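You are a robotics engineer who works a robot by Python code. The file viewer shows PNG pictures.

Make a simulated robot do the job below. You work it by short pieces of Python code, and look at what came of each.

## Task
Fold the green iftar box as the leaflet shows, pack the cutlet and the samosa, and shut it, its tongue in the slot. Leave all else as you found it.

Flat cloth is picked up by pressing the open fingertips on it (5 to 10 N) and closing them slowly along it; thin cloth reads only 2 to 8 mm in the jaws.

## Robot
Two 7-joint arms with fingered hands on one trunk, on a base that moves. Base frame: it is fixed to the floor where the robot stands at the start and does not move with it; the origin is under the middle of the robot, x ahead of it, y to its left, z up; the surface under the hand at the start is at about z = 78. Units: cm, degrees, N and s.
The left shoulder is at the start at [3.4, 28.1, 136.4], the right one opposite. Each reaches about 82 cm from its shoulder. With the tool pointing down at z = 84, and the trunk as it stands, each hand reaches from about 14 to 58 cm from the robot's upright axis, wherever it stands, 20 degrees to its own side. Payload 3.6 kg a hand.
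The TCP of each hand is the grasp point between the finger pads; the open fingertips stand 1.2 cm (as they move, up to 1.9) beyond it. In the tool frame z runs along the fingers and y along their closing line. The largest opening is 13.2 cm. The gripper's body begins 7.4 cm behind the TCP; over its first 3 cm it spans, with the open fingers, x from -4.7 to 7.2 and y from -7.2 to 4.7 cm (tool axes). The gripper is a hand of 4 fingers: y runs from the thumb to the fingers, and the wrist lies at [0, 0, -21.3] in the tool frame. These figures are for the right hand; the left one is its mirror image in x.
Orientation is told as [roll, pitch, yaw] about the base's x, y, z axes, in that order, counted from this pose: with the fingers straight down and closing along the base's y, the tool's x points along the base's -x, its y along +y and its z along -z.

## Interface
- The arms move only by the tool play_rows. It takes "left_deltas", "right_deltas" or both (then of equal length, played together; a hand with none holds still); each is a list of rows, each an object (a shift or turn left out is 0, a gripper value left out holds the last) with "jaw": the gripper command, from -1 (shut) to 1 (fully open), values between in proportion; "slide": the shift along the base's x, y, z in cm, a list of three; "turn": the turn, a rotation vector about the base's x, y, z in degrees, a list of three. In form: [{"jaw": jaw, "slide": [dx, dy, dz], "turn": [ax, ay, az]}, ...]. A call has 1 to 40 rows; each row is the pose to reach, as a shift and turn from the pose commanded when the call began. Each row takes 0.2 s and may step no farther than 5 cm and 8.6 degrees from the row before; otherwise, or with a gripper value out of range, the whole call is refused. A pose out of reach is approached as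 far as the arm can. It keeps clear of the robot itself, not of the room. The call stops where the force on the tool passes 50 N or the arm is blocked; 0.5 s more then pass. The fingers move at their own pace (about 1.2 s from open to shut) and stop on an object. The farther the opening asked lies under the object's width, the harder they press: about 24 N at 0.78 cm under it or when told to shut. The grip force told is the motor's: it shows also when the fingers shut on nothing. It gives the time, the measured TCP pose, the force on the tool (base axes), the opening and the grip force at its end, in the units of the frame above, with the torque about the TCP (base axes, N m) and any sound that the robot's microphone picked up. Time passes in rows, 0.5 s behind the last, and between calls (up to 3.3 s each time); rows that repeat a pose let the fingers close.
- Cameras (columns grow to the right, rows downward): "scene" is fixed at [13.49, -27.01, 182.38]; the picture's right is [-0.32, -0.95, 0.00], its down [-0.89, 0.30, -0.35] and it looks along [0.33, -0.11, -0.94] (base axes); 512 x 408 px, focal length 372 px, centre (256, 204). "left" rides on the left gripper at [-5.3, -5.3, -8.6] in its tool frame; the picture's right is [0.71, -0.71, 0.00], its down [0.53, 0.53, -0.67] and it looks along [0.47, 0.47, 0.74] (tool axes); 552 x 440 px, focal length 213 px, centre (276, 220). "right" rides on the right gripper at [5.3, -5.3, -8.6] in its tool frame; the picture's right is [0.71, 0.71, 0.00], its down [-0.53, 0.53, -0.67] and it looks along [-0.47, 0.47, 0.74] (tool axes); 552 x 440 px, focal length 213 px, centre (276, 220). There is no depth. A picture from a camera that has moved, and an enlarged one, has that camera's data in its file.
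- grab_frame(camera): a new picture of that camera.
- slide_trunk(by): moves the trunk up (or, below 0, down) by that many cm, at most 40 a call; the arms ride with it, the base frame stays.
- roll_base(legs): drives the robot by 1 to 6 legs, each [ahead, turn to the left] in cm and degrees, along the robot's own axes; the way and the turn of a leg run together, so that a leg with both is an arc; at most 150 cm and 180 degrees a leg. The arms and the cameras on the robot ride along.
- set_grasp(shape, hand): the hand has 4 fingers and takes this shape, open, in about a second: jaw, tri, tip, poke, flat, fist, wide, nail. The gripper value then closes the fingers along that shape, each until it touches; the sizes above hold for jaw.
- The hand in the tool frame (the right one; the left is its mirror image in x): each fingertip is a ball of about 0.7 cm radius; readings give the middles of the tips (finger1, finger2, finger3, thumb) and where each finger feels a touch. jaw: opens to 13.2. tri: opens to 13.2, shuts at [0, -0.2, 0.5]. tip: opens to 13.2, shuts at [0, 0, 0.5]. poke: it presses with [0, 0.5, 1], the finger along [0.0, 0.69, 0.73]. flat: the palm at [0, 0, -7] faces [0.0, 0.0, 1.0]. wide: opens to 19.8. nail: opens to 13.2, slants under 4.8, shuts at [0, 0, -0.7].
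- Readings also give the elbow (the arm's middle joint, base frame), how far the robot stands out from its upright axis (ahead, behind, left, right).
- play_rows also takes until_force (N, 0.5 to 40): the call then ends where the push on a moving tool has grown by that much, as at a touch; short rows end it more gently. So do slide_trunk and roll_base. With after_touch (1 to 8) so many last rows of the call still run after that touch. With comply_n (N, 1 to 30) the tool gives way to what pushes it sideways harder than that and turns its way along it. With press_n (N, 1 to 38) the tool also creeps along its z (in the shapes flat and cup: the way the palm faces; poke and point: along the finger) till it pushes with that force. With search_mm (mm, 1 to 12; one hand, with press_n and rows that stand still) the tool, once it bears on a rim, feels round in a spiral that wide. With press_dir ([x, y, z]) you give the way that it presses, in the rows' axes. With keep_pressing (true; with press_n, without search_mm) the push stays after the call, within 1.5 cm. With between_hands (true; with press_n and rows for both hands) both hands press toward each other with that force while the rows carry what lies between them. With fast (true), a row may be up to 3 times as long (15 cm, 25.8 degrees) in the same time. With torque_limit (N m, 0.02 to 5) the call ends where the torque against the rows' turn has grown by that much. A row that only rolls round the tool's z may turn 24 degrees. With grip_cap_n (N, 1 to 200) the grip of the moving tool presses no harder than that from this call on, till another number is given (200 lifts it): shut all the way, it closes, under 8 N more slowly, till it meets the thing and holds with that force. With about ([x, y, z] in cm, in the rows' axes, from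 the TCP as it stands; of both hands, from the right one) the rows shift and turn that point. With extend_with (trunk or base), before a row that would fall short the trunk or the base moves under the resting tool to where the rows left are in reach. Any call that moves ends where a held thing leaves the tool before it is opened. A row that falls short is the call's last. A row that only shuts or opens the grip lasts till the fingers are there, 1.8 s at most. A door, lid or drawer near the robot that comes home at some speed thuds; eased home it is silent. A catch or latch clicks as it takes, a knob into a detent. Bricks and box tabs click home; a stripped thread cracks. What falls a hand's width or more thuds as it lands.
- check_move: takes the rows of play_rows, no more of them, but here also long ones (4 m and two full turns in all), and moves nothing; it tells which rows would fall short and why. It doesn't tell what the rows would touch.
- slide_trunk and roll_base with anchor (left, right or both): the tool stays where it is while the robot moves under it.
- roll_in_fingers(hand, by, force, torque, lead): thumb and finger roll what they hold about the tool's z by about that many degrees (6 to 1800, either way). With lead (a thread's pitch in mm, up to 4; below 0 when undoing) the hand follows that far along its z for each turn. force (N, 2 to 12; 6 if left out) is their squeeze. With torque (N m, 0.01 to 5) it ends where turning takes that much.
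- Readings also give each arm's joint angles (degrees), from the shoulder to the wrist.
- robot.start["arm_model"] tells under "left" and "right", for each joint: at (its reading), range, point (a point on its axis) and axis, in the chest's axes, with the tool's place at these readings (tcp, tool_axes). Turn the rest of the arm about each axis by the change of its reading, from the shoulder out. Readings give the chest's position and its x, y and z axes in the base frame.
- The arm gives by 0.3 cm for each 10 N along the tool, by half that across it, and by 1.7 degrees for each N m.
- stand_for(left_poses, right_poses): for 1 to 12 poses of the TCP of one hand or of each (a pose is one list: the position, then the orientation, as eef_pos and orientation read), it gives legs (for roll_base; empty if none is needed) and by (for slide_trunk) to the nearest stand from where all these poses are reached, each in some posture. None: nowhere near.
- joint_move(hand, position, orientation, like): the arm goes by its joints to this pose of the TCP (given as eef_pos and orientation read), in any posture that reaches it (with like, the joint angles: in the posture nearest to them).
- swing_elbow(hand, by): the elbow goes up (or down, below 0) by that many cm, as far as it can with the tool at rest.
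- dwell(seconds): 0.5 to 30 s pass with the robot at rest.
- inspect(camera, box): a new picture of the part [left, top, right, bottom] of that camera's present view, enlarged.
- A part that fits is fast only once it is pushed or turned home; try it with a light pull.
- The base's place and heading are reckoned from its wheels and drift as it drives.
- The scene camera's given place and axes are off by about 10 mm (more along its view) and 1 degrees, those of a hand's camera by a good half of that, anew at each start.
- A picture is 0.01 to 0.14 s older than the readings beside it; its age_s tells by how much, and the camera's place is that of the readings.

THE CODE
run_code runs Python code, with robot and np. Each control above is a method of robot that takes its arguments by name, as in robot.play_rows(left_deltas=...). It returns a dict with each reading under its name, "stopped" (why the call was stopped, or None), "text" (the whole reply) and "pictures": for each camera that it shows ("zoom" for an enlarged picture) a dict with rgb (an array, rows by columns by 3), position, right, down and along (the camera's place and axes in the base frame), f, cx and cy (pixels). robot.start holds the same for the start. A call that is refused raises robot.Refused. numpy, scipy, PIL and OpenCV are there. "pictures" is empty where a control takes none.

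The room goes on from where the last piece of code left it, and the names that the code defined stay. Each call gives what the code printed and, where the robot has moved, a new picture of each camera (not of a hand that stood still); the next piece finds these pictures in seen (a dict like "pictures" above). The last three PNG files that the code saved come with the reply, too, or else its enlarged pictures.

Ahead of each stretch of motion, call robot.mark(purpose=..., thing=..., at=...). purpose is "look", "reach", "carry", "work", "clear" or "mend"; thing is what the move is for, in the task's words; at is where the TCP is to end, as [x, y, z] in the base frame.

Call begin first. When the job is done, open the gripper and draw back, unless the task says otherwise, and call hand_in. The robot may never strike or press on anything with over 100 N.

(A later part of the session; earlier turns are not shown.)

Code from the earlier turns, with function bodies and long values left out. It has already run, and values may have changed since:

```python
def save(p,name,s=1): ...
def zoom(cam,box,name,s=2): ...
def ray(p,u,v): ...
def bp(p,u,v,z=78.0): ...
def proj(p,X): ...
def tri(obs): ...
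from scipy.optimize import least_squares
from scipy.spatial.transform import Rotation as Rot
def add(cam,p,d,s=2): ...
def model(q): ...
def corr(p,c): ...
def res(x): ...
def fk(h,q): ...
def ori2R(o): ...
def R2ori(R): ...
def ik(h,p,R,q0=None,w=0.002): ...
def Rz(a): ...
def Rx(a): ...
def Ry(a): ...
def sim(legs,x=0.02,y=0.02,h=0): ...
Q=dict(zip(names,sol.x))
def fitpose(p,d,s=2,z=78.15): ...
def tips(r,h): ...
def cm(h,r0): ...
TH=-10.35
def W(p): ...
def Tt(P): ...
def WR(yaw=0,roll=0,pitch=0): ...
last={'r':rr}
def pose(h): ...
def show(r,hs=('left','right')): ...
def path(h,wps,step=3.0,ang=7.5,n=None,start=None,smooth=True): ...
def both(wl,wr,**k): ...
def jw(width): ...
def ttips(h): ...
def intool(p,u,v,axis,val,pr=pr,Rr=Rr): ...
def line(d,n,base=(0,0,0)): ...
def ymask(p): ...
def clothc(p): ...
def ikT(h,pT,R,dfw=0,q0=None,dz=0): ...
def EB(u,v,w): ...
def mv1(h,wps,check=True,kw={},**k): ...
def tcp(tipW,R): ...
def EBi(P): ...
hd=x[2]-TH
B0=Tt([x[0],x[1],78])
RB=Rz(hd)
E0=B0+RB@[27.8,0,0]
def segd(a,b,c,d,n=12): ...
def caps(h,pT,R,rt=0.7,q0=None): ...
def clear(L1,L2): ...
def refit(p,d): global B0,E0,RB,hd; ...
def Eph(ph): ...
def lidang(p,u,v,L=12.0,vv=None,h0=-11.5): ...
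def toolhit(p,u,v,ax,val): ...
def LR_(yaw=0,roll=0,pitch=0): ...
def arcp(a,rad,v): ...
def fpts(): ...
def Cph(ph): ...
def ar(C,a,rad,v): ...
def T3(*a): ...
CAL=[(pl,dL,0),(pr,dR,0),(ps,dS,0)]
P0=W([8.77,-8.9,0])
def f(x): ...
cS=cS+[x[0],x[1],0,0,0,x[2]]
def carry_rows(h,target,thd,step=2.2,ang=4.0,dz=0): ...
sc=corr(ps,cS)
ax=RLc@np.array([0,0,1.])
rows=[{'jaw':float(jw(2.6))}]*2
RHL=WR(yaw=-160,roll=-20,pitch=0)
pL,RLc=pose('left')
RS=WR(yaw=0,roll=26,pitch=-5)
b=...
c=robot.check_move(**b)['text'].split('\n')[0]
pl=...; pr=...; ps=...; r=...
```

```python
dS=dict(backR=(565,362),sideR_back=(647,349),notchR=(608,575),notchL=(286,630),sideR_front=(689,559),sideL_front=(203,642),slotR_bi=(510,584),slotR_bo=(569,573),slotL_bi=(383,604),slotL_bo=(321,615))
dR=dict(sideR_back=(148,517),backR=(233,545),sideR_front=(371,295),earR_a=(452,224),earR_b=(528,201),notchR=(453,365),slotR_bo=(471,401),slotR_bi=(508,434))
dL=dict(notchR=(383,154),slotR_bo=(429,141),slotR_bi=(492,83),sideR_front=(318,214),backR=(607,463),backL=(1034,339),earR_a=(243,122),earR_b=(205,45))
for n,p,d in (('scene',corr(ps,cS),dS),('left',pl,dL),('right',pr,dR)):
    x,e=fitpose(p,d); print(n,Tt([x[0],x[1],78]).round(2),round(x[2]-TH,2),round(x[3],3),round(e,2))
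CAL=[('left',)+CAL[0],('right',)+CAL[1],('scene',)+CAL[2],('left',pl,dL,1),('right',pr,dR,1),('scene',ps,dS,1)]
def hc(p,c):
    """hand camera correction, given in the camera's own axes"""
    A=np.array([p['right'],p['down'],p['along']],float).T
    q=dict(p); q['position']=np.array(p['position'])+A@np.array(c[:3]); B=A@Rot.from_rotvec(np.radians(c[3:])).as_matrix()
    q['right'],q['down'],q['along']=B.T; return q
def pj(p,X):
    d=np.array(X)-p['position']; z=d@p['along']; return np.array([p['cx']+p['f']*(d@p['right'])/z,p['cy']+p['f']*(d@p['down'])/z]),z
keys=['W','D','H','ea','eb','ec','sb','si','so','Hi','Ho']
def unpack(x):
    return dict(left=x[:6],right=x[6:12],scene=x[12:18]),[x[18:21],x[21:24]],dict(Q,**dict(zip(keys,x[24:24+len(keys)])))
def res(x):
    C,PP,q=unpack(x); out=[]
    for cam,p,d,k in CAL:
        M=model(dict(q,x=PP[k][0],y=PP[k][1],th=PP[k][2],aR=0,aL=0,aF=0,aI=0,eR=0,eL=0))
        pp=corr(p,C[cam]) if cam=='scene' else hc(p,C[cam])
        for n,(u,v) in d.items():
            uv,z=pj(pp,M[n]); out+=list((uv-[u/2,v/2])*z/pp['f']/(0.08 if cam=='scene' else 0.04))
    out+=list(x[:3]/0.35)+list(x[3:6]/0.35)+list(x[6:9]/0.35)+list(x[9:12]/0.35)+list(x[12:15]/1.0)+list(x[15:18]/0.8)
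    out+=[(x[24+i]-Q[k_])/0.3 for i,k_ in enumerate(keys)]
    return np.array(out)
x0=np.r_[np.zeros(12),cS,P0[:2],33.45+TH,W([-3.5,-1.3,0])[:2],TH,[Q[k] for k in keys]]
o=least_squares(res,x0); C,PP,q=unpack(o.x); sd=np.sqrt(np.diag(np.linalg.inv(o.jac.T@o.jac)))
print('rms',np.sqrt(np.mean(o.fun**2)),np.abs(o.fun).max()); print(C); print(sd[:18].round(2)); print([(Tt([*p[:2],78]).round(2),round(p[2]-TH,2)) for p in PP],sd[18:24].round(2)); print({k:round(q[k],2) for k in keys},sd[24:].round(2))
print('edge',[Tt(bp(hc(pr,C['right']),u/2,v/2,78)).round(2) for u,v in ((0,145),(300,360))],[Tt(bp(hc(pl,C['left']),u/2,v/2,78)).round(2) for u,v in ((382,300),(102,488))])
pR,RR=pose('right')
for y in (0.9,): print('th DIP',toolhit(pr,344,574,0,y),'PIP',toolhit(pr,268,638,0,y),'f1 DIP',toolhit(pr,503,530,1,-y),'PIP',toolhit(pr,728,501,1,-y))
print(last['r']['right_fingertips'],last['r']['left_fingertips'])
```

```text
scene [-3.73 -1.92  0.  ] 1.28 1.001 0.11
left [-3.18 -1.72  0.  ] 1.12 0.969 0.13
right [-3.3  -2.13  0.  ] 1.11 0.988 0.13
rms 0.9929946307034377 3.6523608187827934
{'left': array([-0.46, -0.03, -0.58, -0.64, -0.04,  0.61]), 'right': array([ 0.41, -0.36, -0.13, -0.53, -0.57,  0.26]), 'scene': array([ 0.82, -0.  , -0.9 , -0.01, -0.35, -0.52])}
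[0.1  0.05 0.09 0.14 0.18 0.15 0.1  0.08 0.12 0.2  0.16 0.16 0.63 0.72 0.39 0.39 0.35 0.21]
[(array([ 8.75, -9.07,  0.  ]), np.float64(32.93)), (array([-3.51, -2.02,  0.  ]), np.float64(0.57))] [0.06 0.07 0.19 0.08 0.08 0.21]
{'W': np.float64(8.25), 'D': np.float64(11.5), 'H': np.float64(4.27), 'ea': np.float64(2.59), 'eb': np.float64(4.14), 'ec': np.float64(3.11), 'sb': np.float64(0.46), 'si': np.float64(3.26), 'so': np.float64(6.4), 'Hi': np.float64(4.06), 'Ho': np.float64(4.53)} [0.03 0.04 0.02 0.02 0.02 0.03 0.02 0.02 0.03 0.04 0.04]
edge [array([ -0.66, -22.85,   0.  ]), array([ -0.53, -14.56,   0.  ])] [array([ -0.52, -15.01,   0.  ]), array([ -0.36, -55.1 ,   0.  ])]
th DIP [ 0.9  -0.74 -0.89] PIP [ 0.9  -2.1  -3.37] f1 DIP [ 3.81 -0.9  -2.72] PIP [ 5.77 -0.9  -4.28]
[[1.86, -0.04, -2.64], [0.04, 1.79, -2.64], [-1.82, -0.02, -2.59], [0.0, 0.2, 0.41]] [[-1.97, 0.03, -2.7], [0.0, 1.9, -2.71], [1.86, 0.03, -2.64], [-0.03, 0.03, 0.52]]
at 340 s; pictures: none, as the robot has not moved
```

```python
CH=C; cS=C['scene']; Q=dict(q,aR=0,aL=0,aF=0,aI=0,eR=0,eL=0)
def setbox(o,h):
    global B0,hd,RB,E0
    B0=np.r_[o[:2],0]; hd=h; RB=Rz(h); E0=B0+RB@[27.9,0,0]
setbox([-3.51,-2.02],0.57)
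def BX(u,v,w): return W(B0+RB@np.array([u,v,w],float))
def BXi(P): return RB.T@(Tt(P)-B0)
def Z(cam,box,name,s=2):
    p=zoom(cam,box,name,s); return corr(p,cS) if cam=='scene' else hc(p,CH[cam])
def T3(*a):
    P=tri([(p,u/2,v/2) for p,u,v in a]); return BXi(P[0]).round(2),np.round(P[1],2)
TIP=np.array([0,0.15,0.45])
def capsP(h,P,R,shape='poke',rt=0.7,q0=None):
    q,err=ikT(h,Tt(P),R,q0=q0);C_=np.array(last['chest'][0]);A=np.array(last['chest'][1]).T
    pts=[C_+A@p for p in fk(h,q)[2]];t=lambda x:P+R@np.array(x,float)
    L=[('fore',pts[3],t([0,0,-21.3]),4.5),('wrist',t([0,0,-21.3]),t([0,0,-12]),4.6)]
    sx=1 if h=='right' else -1
    L.append(('cam',t([5.3*sx,-5.3,-8.6]),t([3*sx,-3,-13]),1.7))
    for k,d in enumerate(([1,0],[0,1],[-1,0],[0,-1])):
        d=np.array(d)
        if shape=='poke': jj=[(-0.15,0.45),(0.75,-0.9),(2.1,-3.4),(3.1,-7.3)] if k==3 else [(1.85,-2.65),(3.8,-2.7),(5.8,-4.3),(3.3,-7.6)]
        elif shape=='tip' and k in (0,2): jj=[(9.1,-0.55),(8.2,-2.1),(6.5,-4.3),(3.3,-7.6)]
        else: jj=[(rt,0.5),(rt+1.2-0.1*rt,-1.0),(3.4+0.45*(rt-0.7),-3.3),(3.2,-7.4)]
        j=[np.r_[d*a,b] for a,b in jj]
        for i in range(3): L.append((f'f{k}{i}',t(j[i]),t(j[i+1]),0.95))
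    return L,q,err
RHL=LR_(-165,-22,4); hold=tcp(BX(8.2,2.0,0.88),RHL)
LL,ql,el=capsP('left',hold,RHL)
RS=LR_(0,26,-5)
def sidept(g,s=-1,rad=3.45,u=1.0): return (u,s*(8.2+rad*np.cos(np.radians(g))),0.08+rad*np.sin(np.radians(g)))
for p_,R_ in ((sidept(-16),RS),(sidept(60),RS),(sidept(120),RS),((-2.7,-9.3,3),LR_(-30,20,-8)),((1.2,-5.5,3),LR_(-80,10,-12))):
    L2,q2,e2=capsP('right',tcp(BX(*p_),R_),R_); print(clear(LL,L2),q2.round(),round(e2,2))
robot.mark(purpose='reach',thing='right side wall of the green iftar box',at=[float(x) for x in tcp(BX(1,-13.9,-0.9),RS)])
b=both([(hold+[0,0,3],RHL,None),(hold+[0,0,0.35],RHL,None)],[(tcp(BX(1,-14.3,3),RS),RS,None),(tcp(BX(1,-14.0,-0.9),RS),RS,None)],step=2.0)
c=robot.check_move(**b)['text'].split('\n')[0]; print(len(b['left_deltas']),c)
if 'every row' in c:
    r=robot.play_rows(**b); show(r)
    r=robot.play_rows(left_deltas=[{'slide':[0,0,-0.2*min(i+1,2)]} for i in range(5)],press_n=7,press_dir=[0,0,-1],keep_pressing=True); show(r)
    print(BXi(tips(r,'left')[3]),BXi(tips(r,'right')[3]))
    pr=Z('right',[150,0,552,320],'/tmp/z1.png')
```

```text
(np.float64(9.43), 'f21', 'f11') [ 20.  45. -57. 119.  47. -63. -28.] 0.0
(np.float64(8.52), 'f21', 'f11') [ 23.  44. -55. 125.  47. -69. -23.] 0.0
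(np.float64(5.49), 'f21', 'f11') [ 25.  38. -58. 123.  44. -72. -19.] 0.0
(np.float64(8.23), 'f21', 'f11') [ 14.  36. -53. 131.  32. -84.   8.] 0.0
(np.float64(3.66), 'f21', 'f01') [  12.   14.  -48.  122.   15. -102.   47.] 0.0
5 every row is in reach
t 341.3 stopped: None
  left T [4.38 0.28 1.57] ori [20.4, -9.6, -175.8] F [-0.3   0.55 -0.2 ] w 0.03 g 0.1 q [ 45.  25. -66.  95.  61. -69.  -4.]
  right T [ -2.45 -15.95  -0.52] ori [25.9, -4.7, -10.2] F [ 0.37  0.78 -0.3 ] w 0.0 g 0.1 q [ 18.  48. -55. 120.  49. -62. -29.]
  > left joints allow a turn about the tool's z of: [180.0, -210.0]
  > right joints allow a turn about the tool's z of: [240.0, -270.0]
t 342.8 stopped: None
  left T [4.31 0.29 1.22] ori [20.6, -9.5, -175.7] F [-1.81  2.11 11.  ] w 0.03 g 0.1 q [ 45.  24. -66.  94.  61. -68.  -5.]
  right T [ -2.45 -15.95  -0.57] ori [25.9, -4.8, -9.6] F [ 0.38 -0.44  0.1 ] w 0.0 g 0.0 q [ 18.  48. -56. 120.  49. -62. -30.]
  > left_mean force: [-0.63, 2.52, 7.97]
  > left_touch: [-, -, -, [0.42, 0.47, 1.14]]
  > right_mean force: [0.17, 0.12, 0.1]
  > left joints allow a turn about the tool's z of: [180.0, -210.0]
[7.94 1.85 0.99] [  0.93 -13.6   -0.99]
at 343 s; pictures: scene, right, left, z1.png
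```

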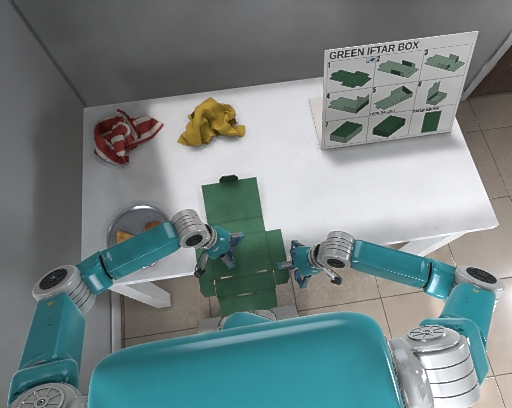

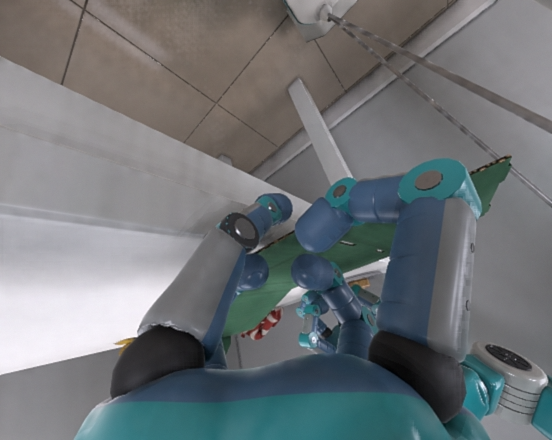

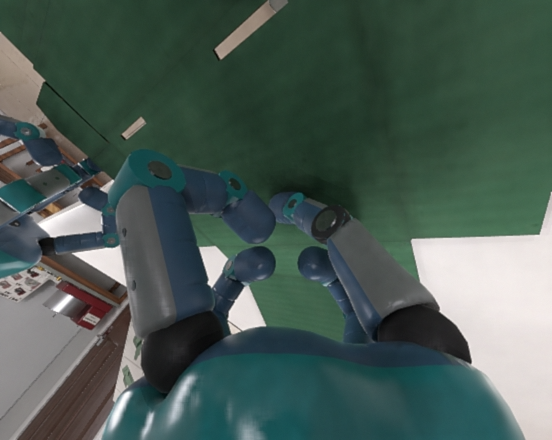

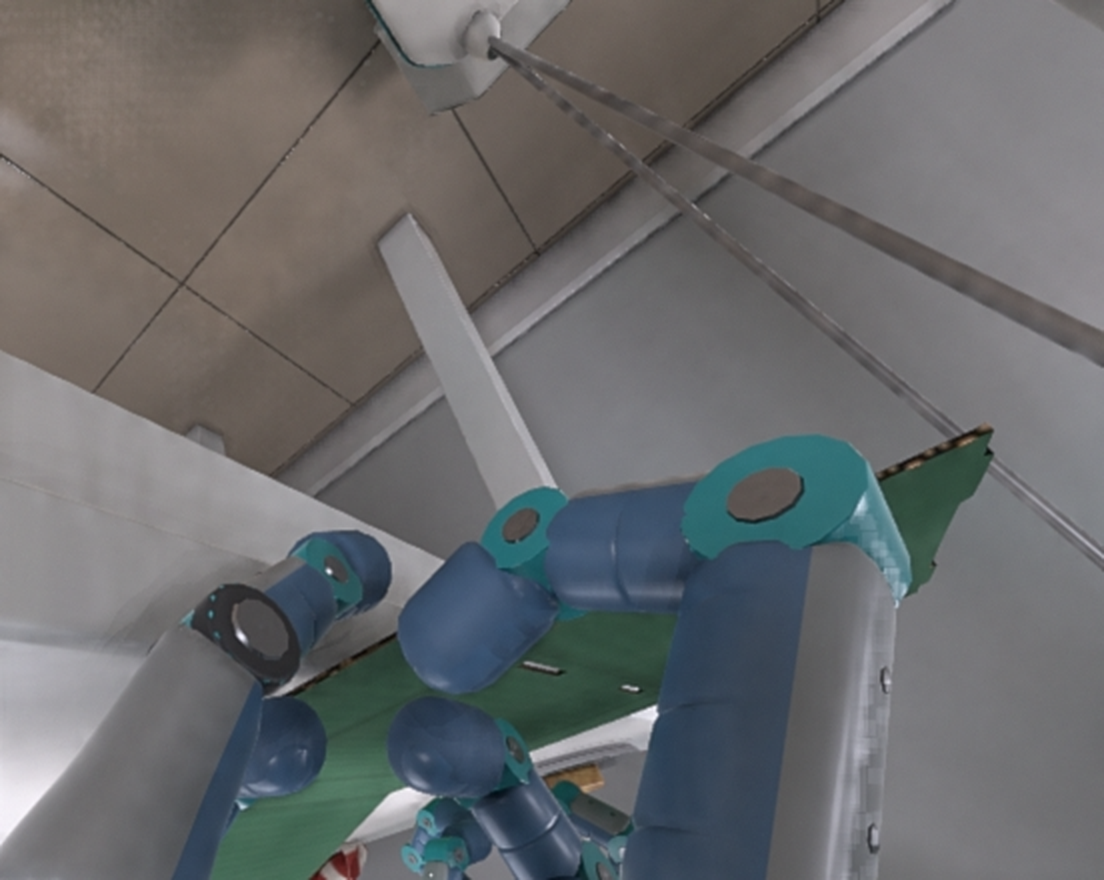

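```python
pts=[(1.0,-12.2,-0.9)]+[sidept(g) for g in (-8,15,40,65,90,105,117)]
wp=[(tcp(BX(*p),RS),RS,None) for p in pts]
robot.mark(purpose='work',thing='fold the right side wall up',at=[float(x) for x in wp[-1][0]])
r=mv1('right',wp,step=0.7,kw=dict(until_force=6)); show(r,['left'])
print(BXi(tips(r,'right')[3]))
pr=Z('right',[150,60,502,340],'/tmp/z1.png')
ps=Z('scene',[215,205,315,305],'/tmp/z2.png')
pl=Z('left',[0,0,280,280],'/tmp/z3.png')
```

```text
t 347.2 stopped: None
  right T [-2.36 -9.19  3.55] ori [26.0, -4.8, -10.2] F [-0.22 -1.57  1.4 ] w 0.0 g 0.0 q [ 24.  38. -56. 123.  45. -73. -20.]
  > left_touch: [-, -, -, [0.41, -0.08, 1.4]]
  > right_touch: [-, -, -, [0.36, 0.24, 1.22]]
  > right joints allow a turn about the tool's z of: [190.0, -280.0]
t 347.2 stopped: None
  left T [4.42 0.39 1.54] ori [20.4, -9.2, -175.8] F [-0.5   2.75  8.9 ] w 0.03 g 0.3 q [ 45.  25. -66.  95.  61. -69.  -4.]
  > left_touch: [-, -, -, [0.41, -0.08, 1.4]]
  > right_touch: [-, -, -, [0.36, 0.24, 1.22]]
  > right joints allow a turn about the tool's z of: [190.0, -280.0]
[ 1.07 -6.74  3.32]
at 347 s; pictures: scene, right, left, z1.png, z2.png, z3.png
```

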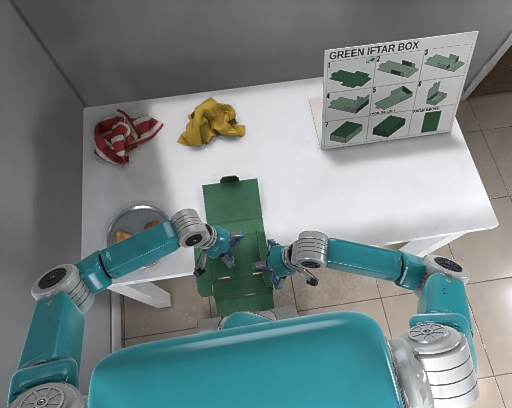

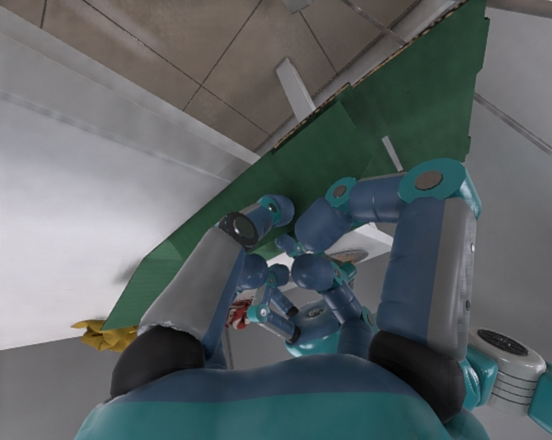

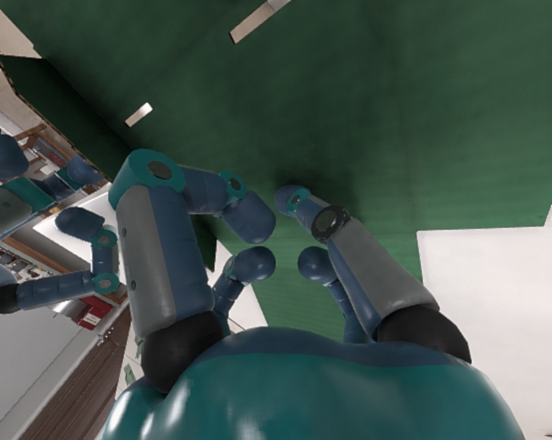

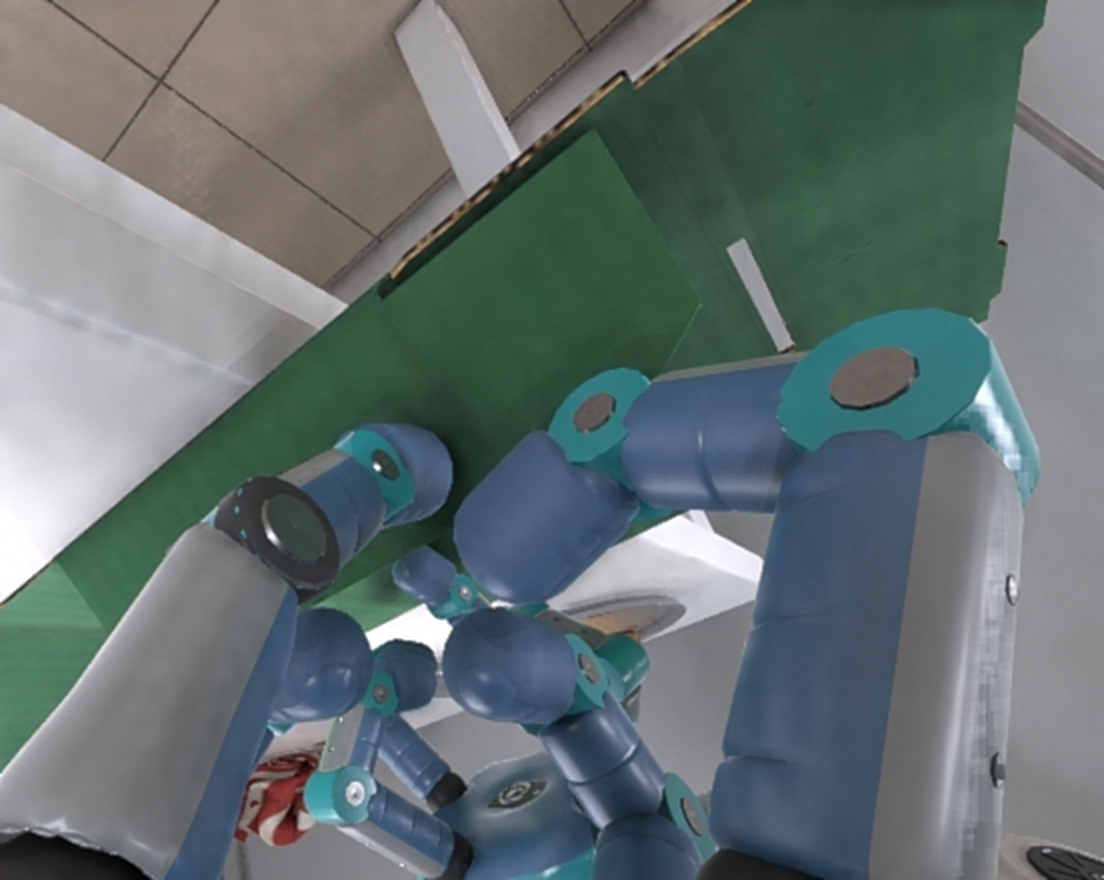

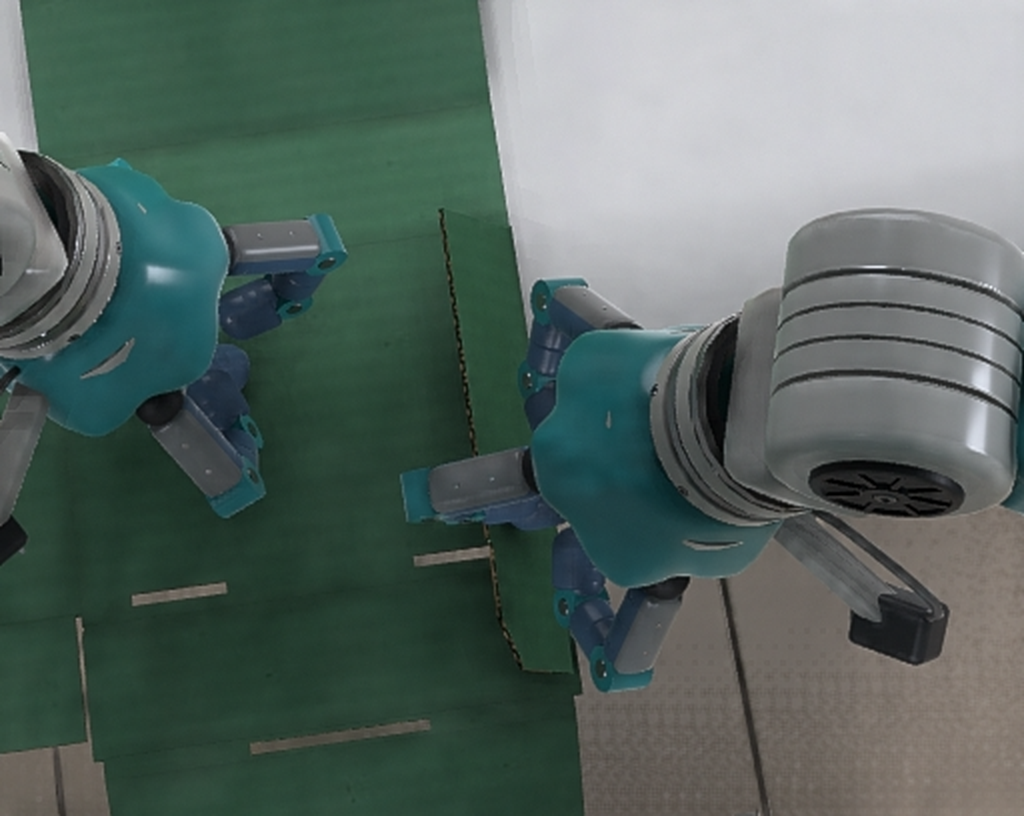

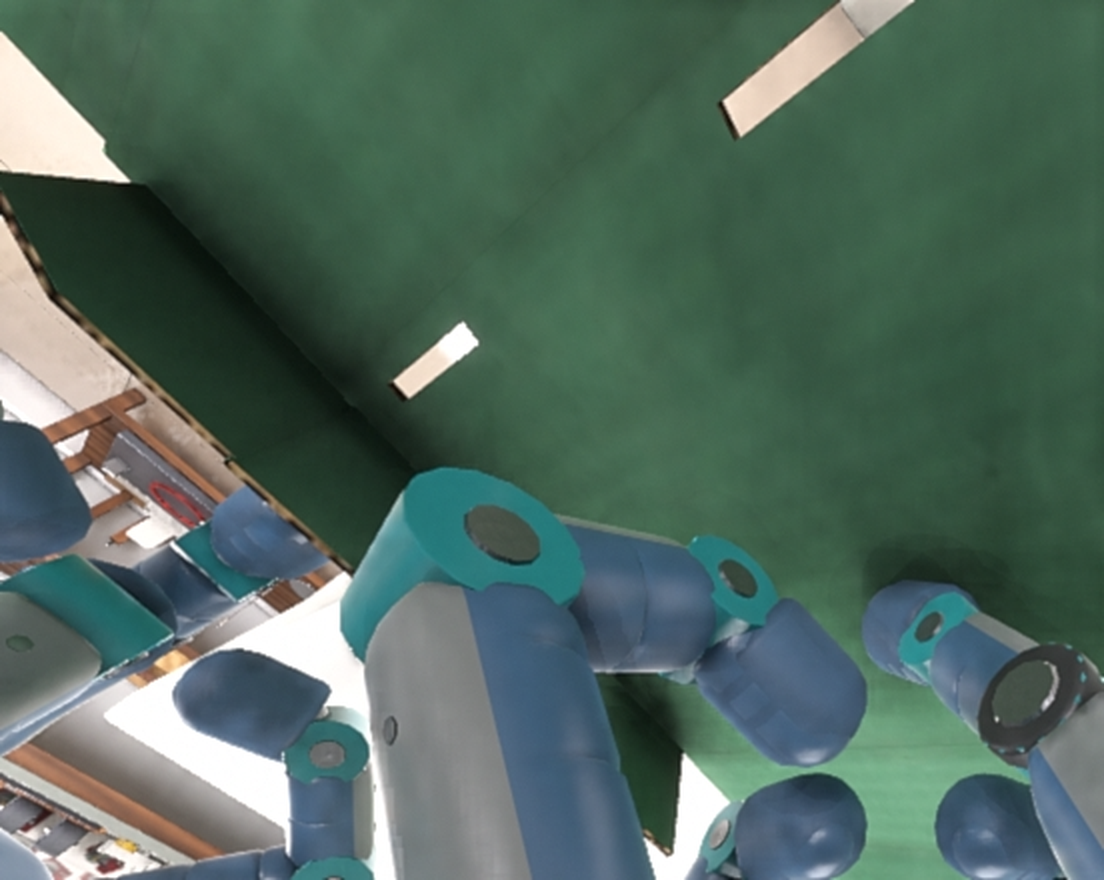

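```python
ST=dict(aR=0,aL=0,aF=0,aI=0,eR=0,eL=0)
def fitall(obs,free=(),pose_=True,s=2):
    """obs: list of (corrected picture,{name:(u,v)})"""
    P_=W(B0); x0=[P_[0],P_[1],hd+TH]+[ST[k] for k in free]
    def mk(x):
        q=dict(Q,**ST); q.update(x=x[0],y=x[1],th=x[2]); q.update(zip(free,x[3:])); return model(q)
    def f(x):
        M=mk(x); out=[]
        for p,d in obs:
            for n,(u,v) in d.items():
                uv,z=pj(p,M[n]); out+=list((uv-[u/s,v/s])*z/p['f'])
        out+=list((np.array(x[:3])-x0[:3])*(0.01 if pose_ else 10)); return np.array(out)
    o=least_squares(f,x0); ST.update({k:round(v,1) for k,v in zip(free,o.x[3:])}); setbox(Tt([o.x[0],o.x[1],78]),o.x[2]-TH)
    print('origin',B0[:2].round(2),'heading',round(hd,2),{k:ST[k] for k in free},'maxerr',round(np.abs(o.fun).max(),2))
ST['aR']=130
fitall([(ps,dict(sideR_back=(440,208),notchL=(79,617),slotL_bo=(132,595),slotL_bi=(226,583),slotR_bi=(414,556),earR_b=(523,669),otopL=(93,761),otopR=(582,695))),(pl,dict(sideR_front=(228,461),earR_a=(52,297),slotR_bo=(407,400),slotR_bi=(479,342),slotL_bi=(738,139),sideR_back=(668,855)))],free=('aR','eR'))
```

```text
origin [-3.71 -1.53] heading -1.28 {'aR': np.float64(124.6), 'eR': np.float64(2.3)} maxerr 0.14
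at 347 s; pictures: none, as the robot has not moved
```

```python
r=robot.play_rows(left_deltas=[{'slide':[0,0,-0.15]} for i in range(3)],press_n=15,press_dir=[0,0,-1],keep_pressing=True); show(r,['left'])
RE0=LR_(-25,20,-8)
wp=[(tcp(BX(*sidept(116.5)),RS),RS,None)]
r=mv1('right',wp,step=0.35)
print(BXi(tips(r,'right')[3]))
robot.mark(purpose='reach',thing='right ear of the green iftar box',at=[float(x) for x in tcp(BX(-2.6,-10.4,3.0),RE0)])
wp=[(tcp(BX(0.6,-8.6,3.7),RS),RS,None),(tcp(BX(-0.8,-10.3,3.4),RS),RS,None),(tcp(BX(-2.6,-10.6,3.0),RE0),RE0,None)]
r=mv1('right',wp,step=1.2); show(r,['left'])
pr=Z('right',[150,60,502,340],'/tmp/z1.png')
ps=Z('scene',[215,205,315,305],'/tmp/z2.png')
pl=Z('left',[0,0,280,280],'/tmp/z3.png')
```

```text
t 348.2 stopped: None
  left T [4.23 0.5  1.36] ori [20.5, -9.3, -175.7] F [-2.19  4.18 10.8 ] w 0.03 g 0.0 q [ 45.  25. -66.  95.  61. -69.  -5.]
  > left_mean force: [-1.29, 4.5, 10.65]
  > left_touch: [-, -, -, [0.4, 0.16, 1.09]]
  > right_mean force: [0.14, -0.97, 1.41]
  > right_touch: [-, -, -, [0.38, 0.13, 1.19]]
  > left joints allow a turn about the tool's z of: [180.0, -210.0]
t 349.3 stopped: None
  right T [-2.96 -8.58  3.61] ori [26.3, -5.4, -9.6] F [ 0.07 -1.51  0.2 ] w 0.0 g 0.1 q [ 24.  37. -57. 124.  43. -73. -19.]
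  > left_touch: [-, -, -, [0.35, 0.38, 1.03]]
  > right_touch: [-, -, -, [0.38, -0.17, 1.37]]
  > right joints allow a turn about the tool's z of: [180.0, -290.0]
[ 0.92 -6.94  3.04]
t 351.4 stopped: None
  right T [ -6.53 -12.42   3.3 ] ori [21.3, 1.0, -35.4] F [ 0.88 -0.35  0.1 ] w 0.0 g 0.1 q [ 13.  37. -54. 132.  32. -84.   6.]
  > left_touch: [-, -, -, [0.44, 0.12, 1.2]]
  > right joints allow a turn about the tool's z of: [150.0, -290.0]
t 351.4 stopped: None
  left T [4.45 0.3  1.26] ori [20.8, -9.2, -175.8] F [-0.94  1.25 14.7 ] w 0.03 g 0.1 q [ 45.  25. -66.  95.  61. -68.  -5.]
  > left_touch: [-, -, -, [0.44, 0.12, 1.2]]
  > right joints allow a turn about the tool's z of: [150.0, -290.0]
at 351 s; pictures: scene, right, left, z1.png, z2.png, z3.png
```

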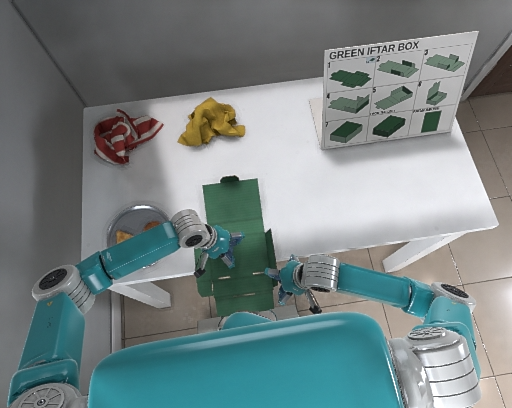

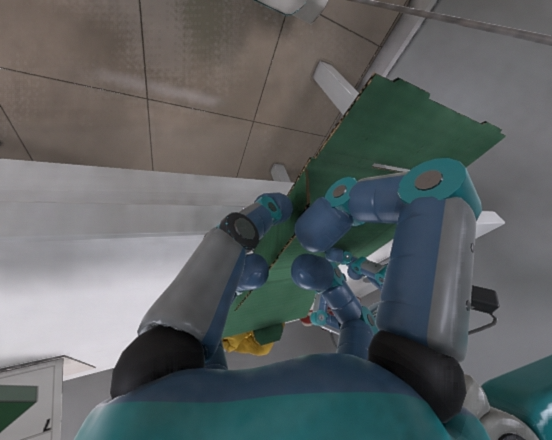

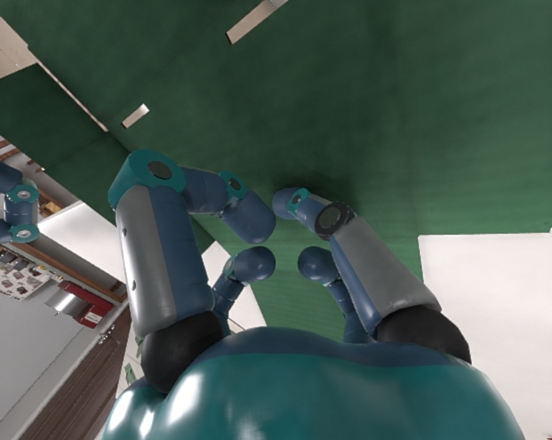

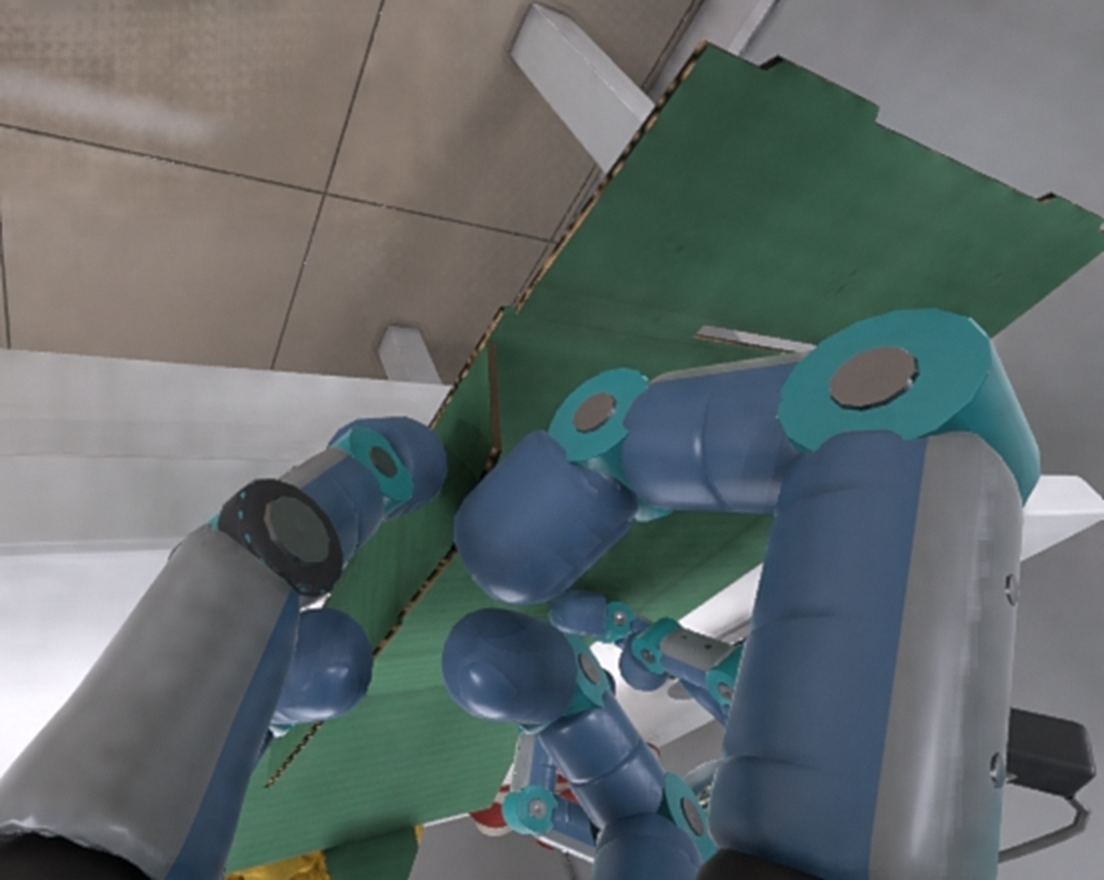

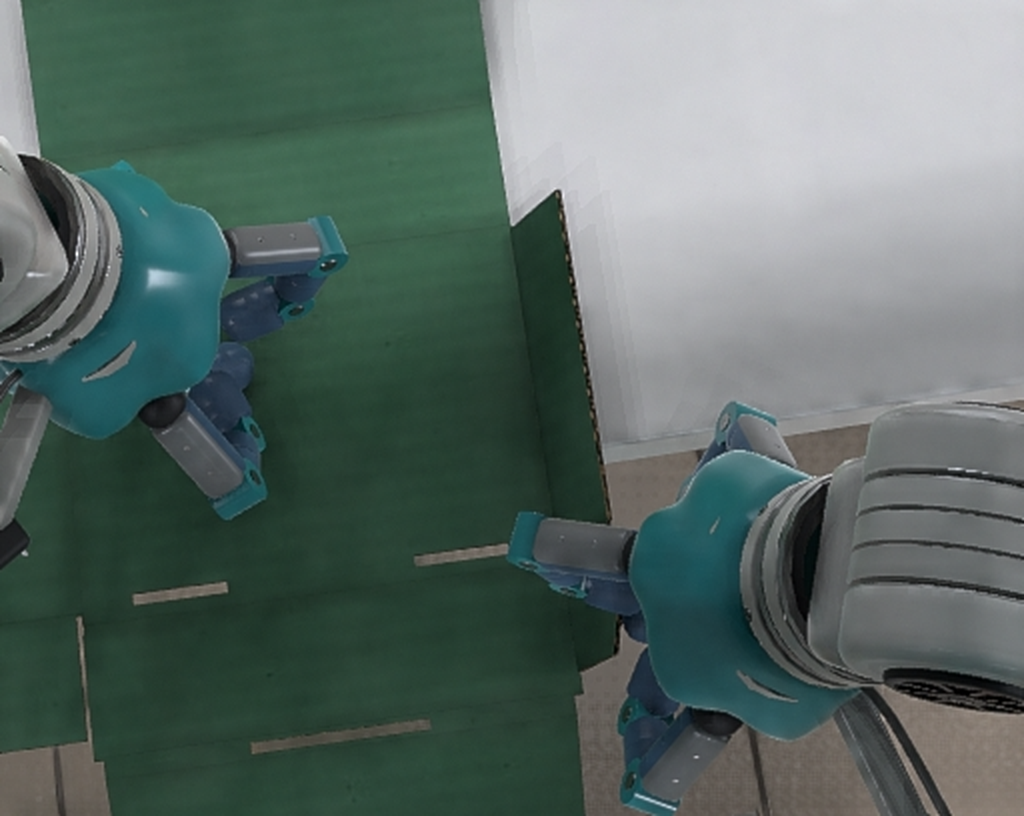

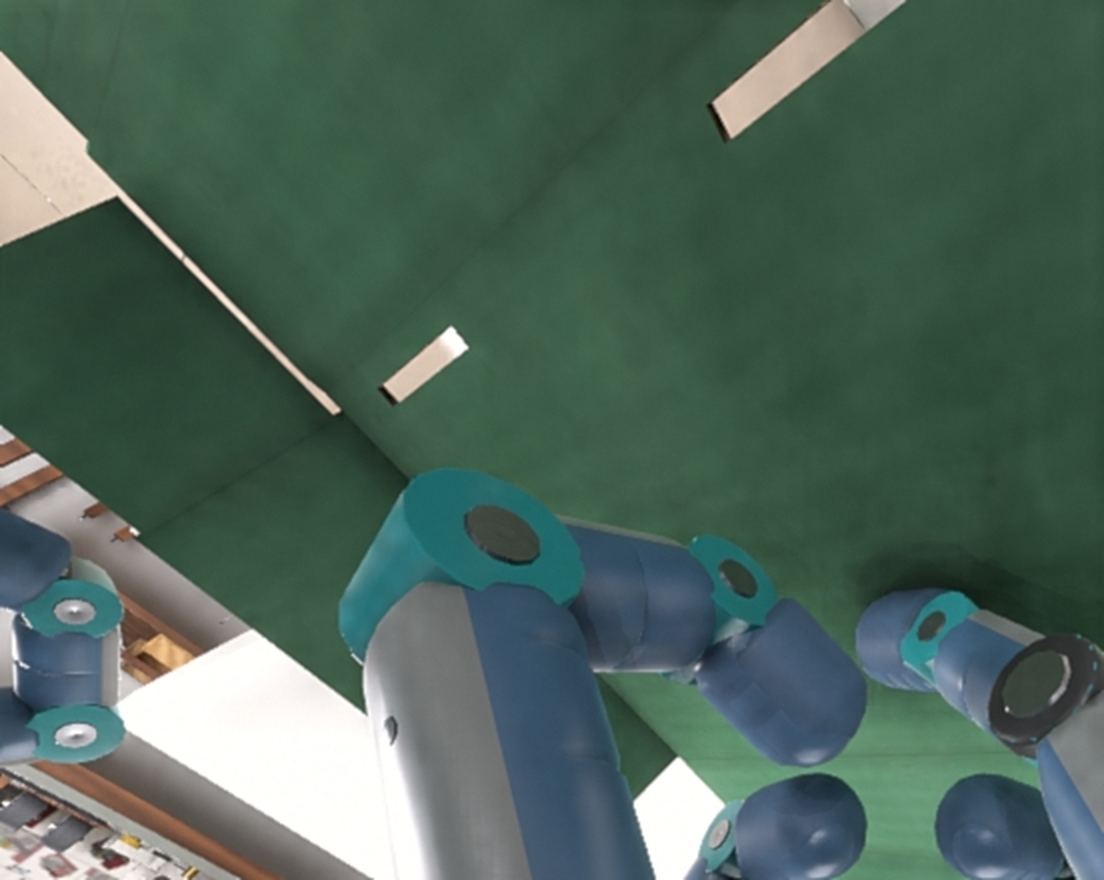

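```python
ST['aR']=70
fitall([(ps,dict(sideR_back=(558,190),backR=(511,226),notchL=(79,617),slotL_bo=(133,595),slotL_bi=(227,583),slotR_bi=(415,556),earR_b=(616,652),otopL=(94,761),otopR=(582,693))),(pl,dict(sideR_front=(135,540),notchR=(340,411),slotR_bo=(396,404),slotR_bi=(468,347),slotL_bi=(728,141),earR_c=(119,196),backR=(679,757))),(pr,dict(sideR_back=(266,785),earR_b=(498,449)))],free=('aR','eR'))
print(last['r']['right_fingertips'],BXi(tips(last['r'],'right')[3]))
```

```text
origin [-3.61 -1.55] heading -0.97 {'aR': np.float64(68.5), 'eR': np.float64(1.7)} maxerr 0.14
[[1.9, -0.02, -2.66], [-0.03, 1.93, -2.66], [-1.88, 0.01, -2.76], [0.01, -0.01, 0.51]] [ -2.68 -10.75   2.82]
at 351 s; pictures: none, as the robot has not moved
```

```python
RS=LR_(0,24,-5)
pts=[(0.6,-10.4,3.0)]+[sidept(g) for g in (75,100,120,133,143)]
wp=[(tcp(BX(*p),RS),RS,None) for p in pts]
robot.mark(purpose='work',thing='crease the right side wall further',at=[float(x) for x in wp[-1][0]])
r=mv1('right',wp,step=0.8,kw=dict(until_force=5)); show(r,['left'])
print(BXi(tips(r,'right')[3]))
ps=Z('scene',[215,205,315,305],'/tmp/z2.png')
pl=Z('left',[0,0,280,280],'/tmp/z3.png')
```

```text
t 355.4 stopped: stopped in row 12 (right hand): the force on the tool changed by as much as was asked; the commanded pose now lies on the row's line, as far along as the tool got
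  right T [-2.74 -8.16  3.25] ori [24.0, -4.9, -11.1] F [ 0.33 -2.38  0.9 ] w 0.0 g 0.1 q [ 25.  35. -58. 123.  41. -76. -16.]
  > left_touch: [-, -, -, [0.43, 0.08, 1.25]]
  > right_touch: [-, -, -, [0.35, 0.2, 1.19]]
  > right joints allow a turn about the tool's z of: [180.0, -290.0]
  > stopped in row 12 (right hand): the force on the tool changed by as much as was asked; the commanded pose now lies on the row's line, as far along as the tool got
t 355.4 stopped: stopped in row 12 (right hand): the force on the tool changed by as much as was asked; the commanded pose now lies on the row's line, as far along as the tool got
  left T [4.3  0.38 1.32] ori [20.7, -9.1, -175.7] F [-0.27  2.59 15.  ] w 0.03 g 0.0 q [ 45.  25. -66.  95.  61. -69.  -5.]
  > left_touch: [-, -, -, [0.43, 0.08, 1.25]]
  > right_touch: [-, -, -, [0.35, 0.2, 1.19]]
  > right joints allow a turn about the tool's z of: [180.0, -290.0]
  > stopped in row 12 (right hand): the force on the tool changed by as much as was asked; the commanded pose now lies on the row's line, as far along as the tool got
[ 1.04 -6.26  2.93]
at 355 s; pictures: scene, right, z2.png, z3.png
```

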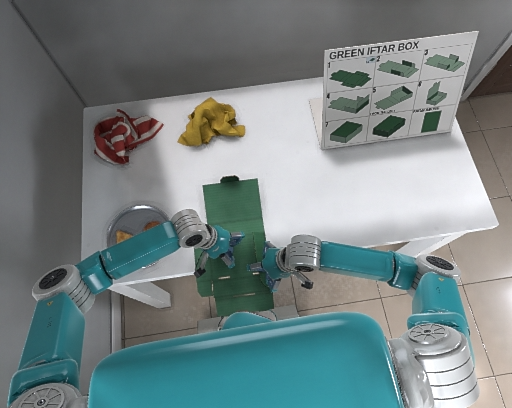

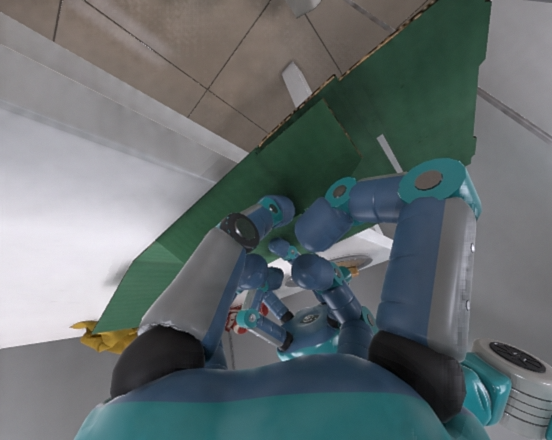

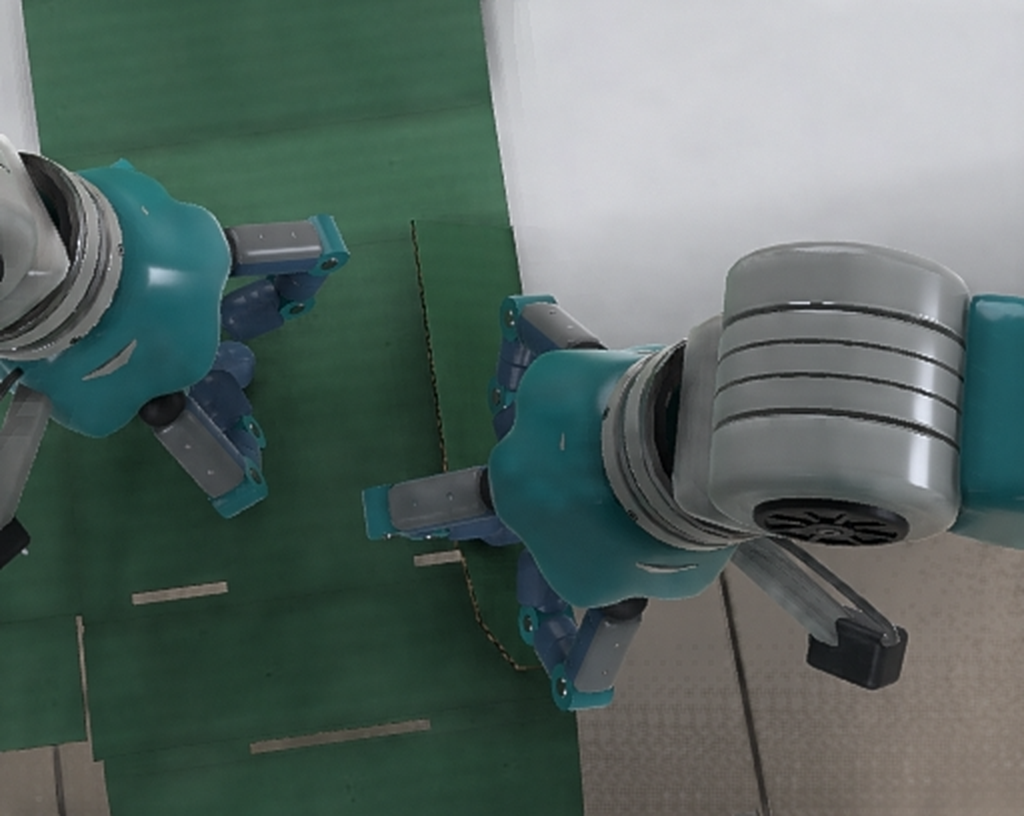

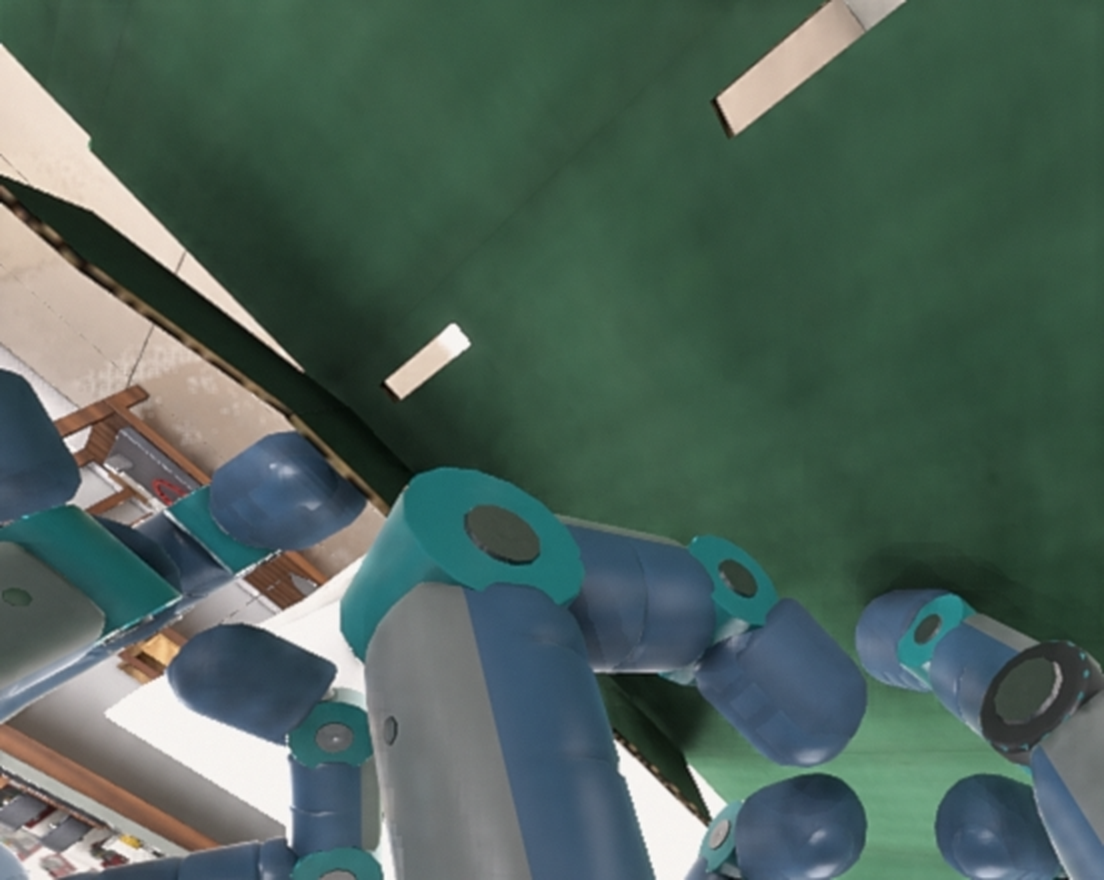

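```python
ST['aR']=138
fitall([(ps,dict(sideR_back=(412,219),backR=(511,226),notchL=(79,617),slotL_bo=(133,595),slotL_bi=(227,583),slotR_bi=(415,556),earR_b=(517,667),otopL=(94,761))),(pl,dict(sideR_front=(291,416),earR_a=(85,268),slotR_bo=(398,402),slotR_bi=(470,343),slotL_bi=(731,138),earR_c=(92,210)))],free=('aR','eR'))
RE0=LR_(-25,20,-8)
robot.mark(purpose='reach',thing='right ear of the green iftar box',at=[float(x) for x in tcp(BX(-2.6,-10.6,3.0),RE0)])
wp=[(tcp(BX(0.6,-8.4,3.8),RS),RS,None),(tcp(BX(-0.8,-10.3,3.4),RS),RS,None),(tcp(BX(-2.6,-10.8,3.0),RE0),RE0,None)]
r=mv1('right',wp,step=1.2); show(r,['left'])
pr=Z('right',[150,60,502,340],'/tmp/z1.png')
ps=Z('scene',[215,205,315,305],'/tmp/z2.png')
pl=Z('left',[0,0,280,280],'/tmp/z3.png')
```

```text
origin [-3.67 -1.57] heading -1.12 {'aR': np.float64(144.2), 'eR': np.float64(-8.5)} maxerr 0.13
t 357.6 stopped: None
  right T [ -6.65 -12.63   3.18] ori [21.4, 1.0, -35.1] F [ 0.25  0.86 -0.3 ] w 0.0 g 0.0 q [ 13.  38. -54. 133.  32. -83.   6.]
  > left_touch: [-, -, -, [0.37, 0.13, 1.2]]
  > right joints allow a turn about the tool's z of: [150.0, -290.0]
t 357.6 stopped: None
  left T [4.26 0.29 1.36] ori [20.7, -9.1, -175.8] F [-0.54  2.95 14.6 ] w 0.03 g 0.1 q [ 45.  24. -66.  95.  61. -68.  -5.]
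  > left_touch: [-, -, -, [0.37, 0.13, 1.2]]
  > right joints allow a turn about the tool's z of: [150.0, -290.0]
at 358 s; pictures: scene, right, z1.png, z2.png, z3.png
```

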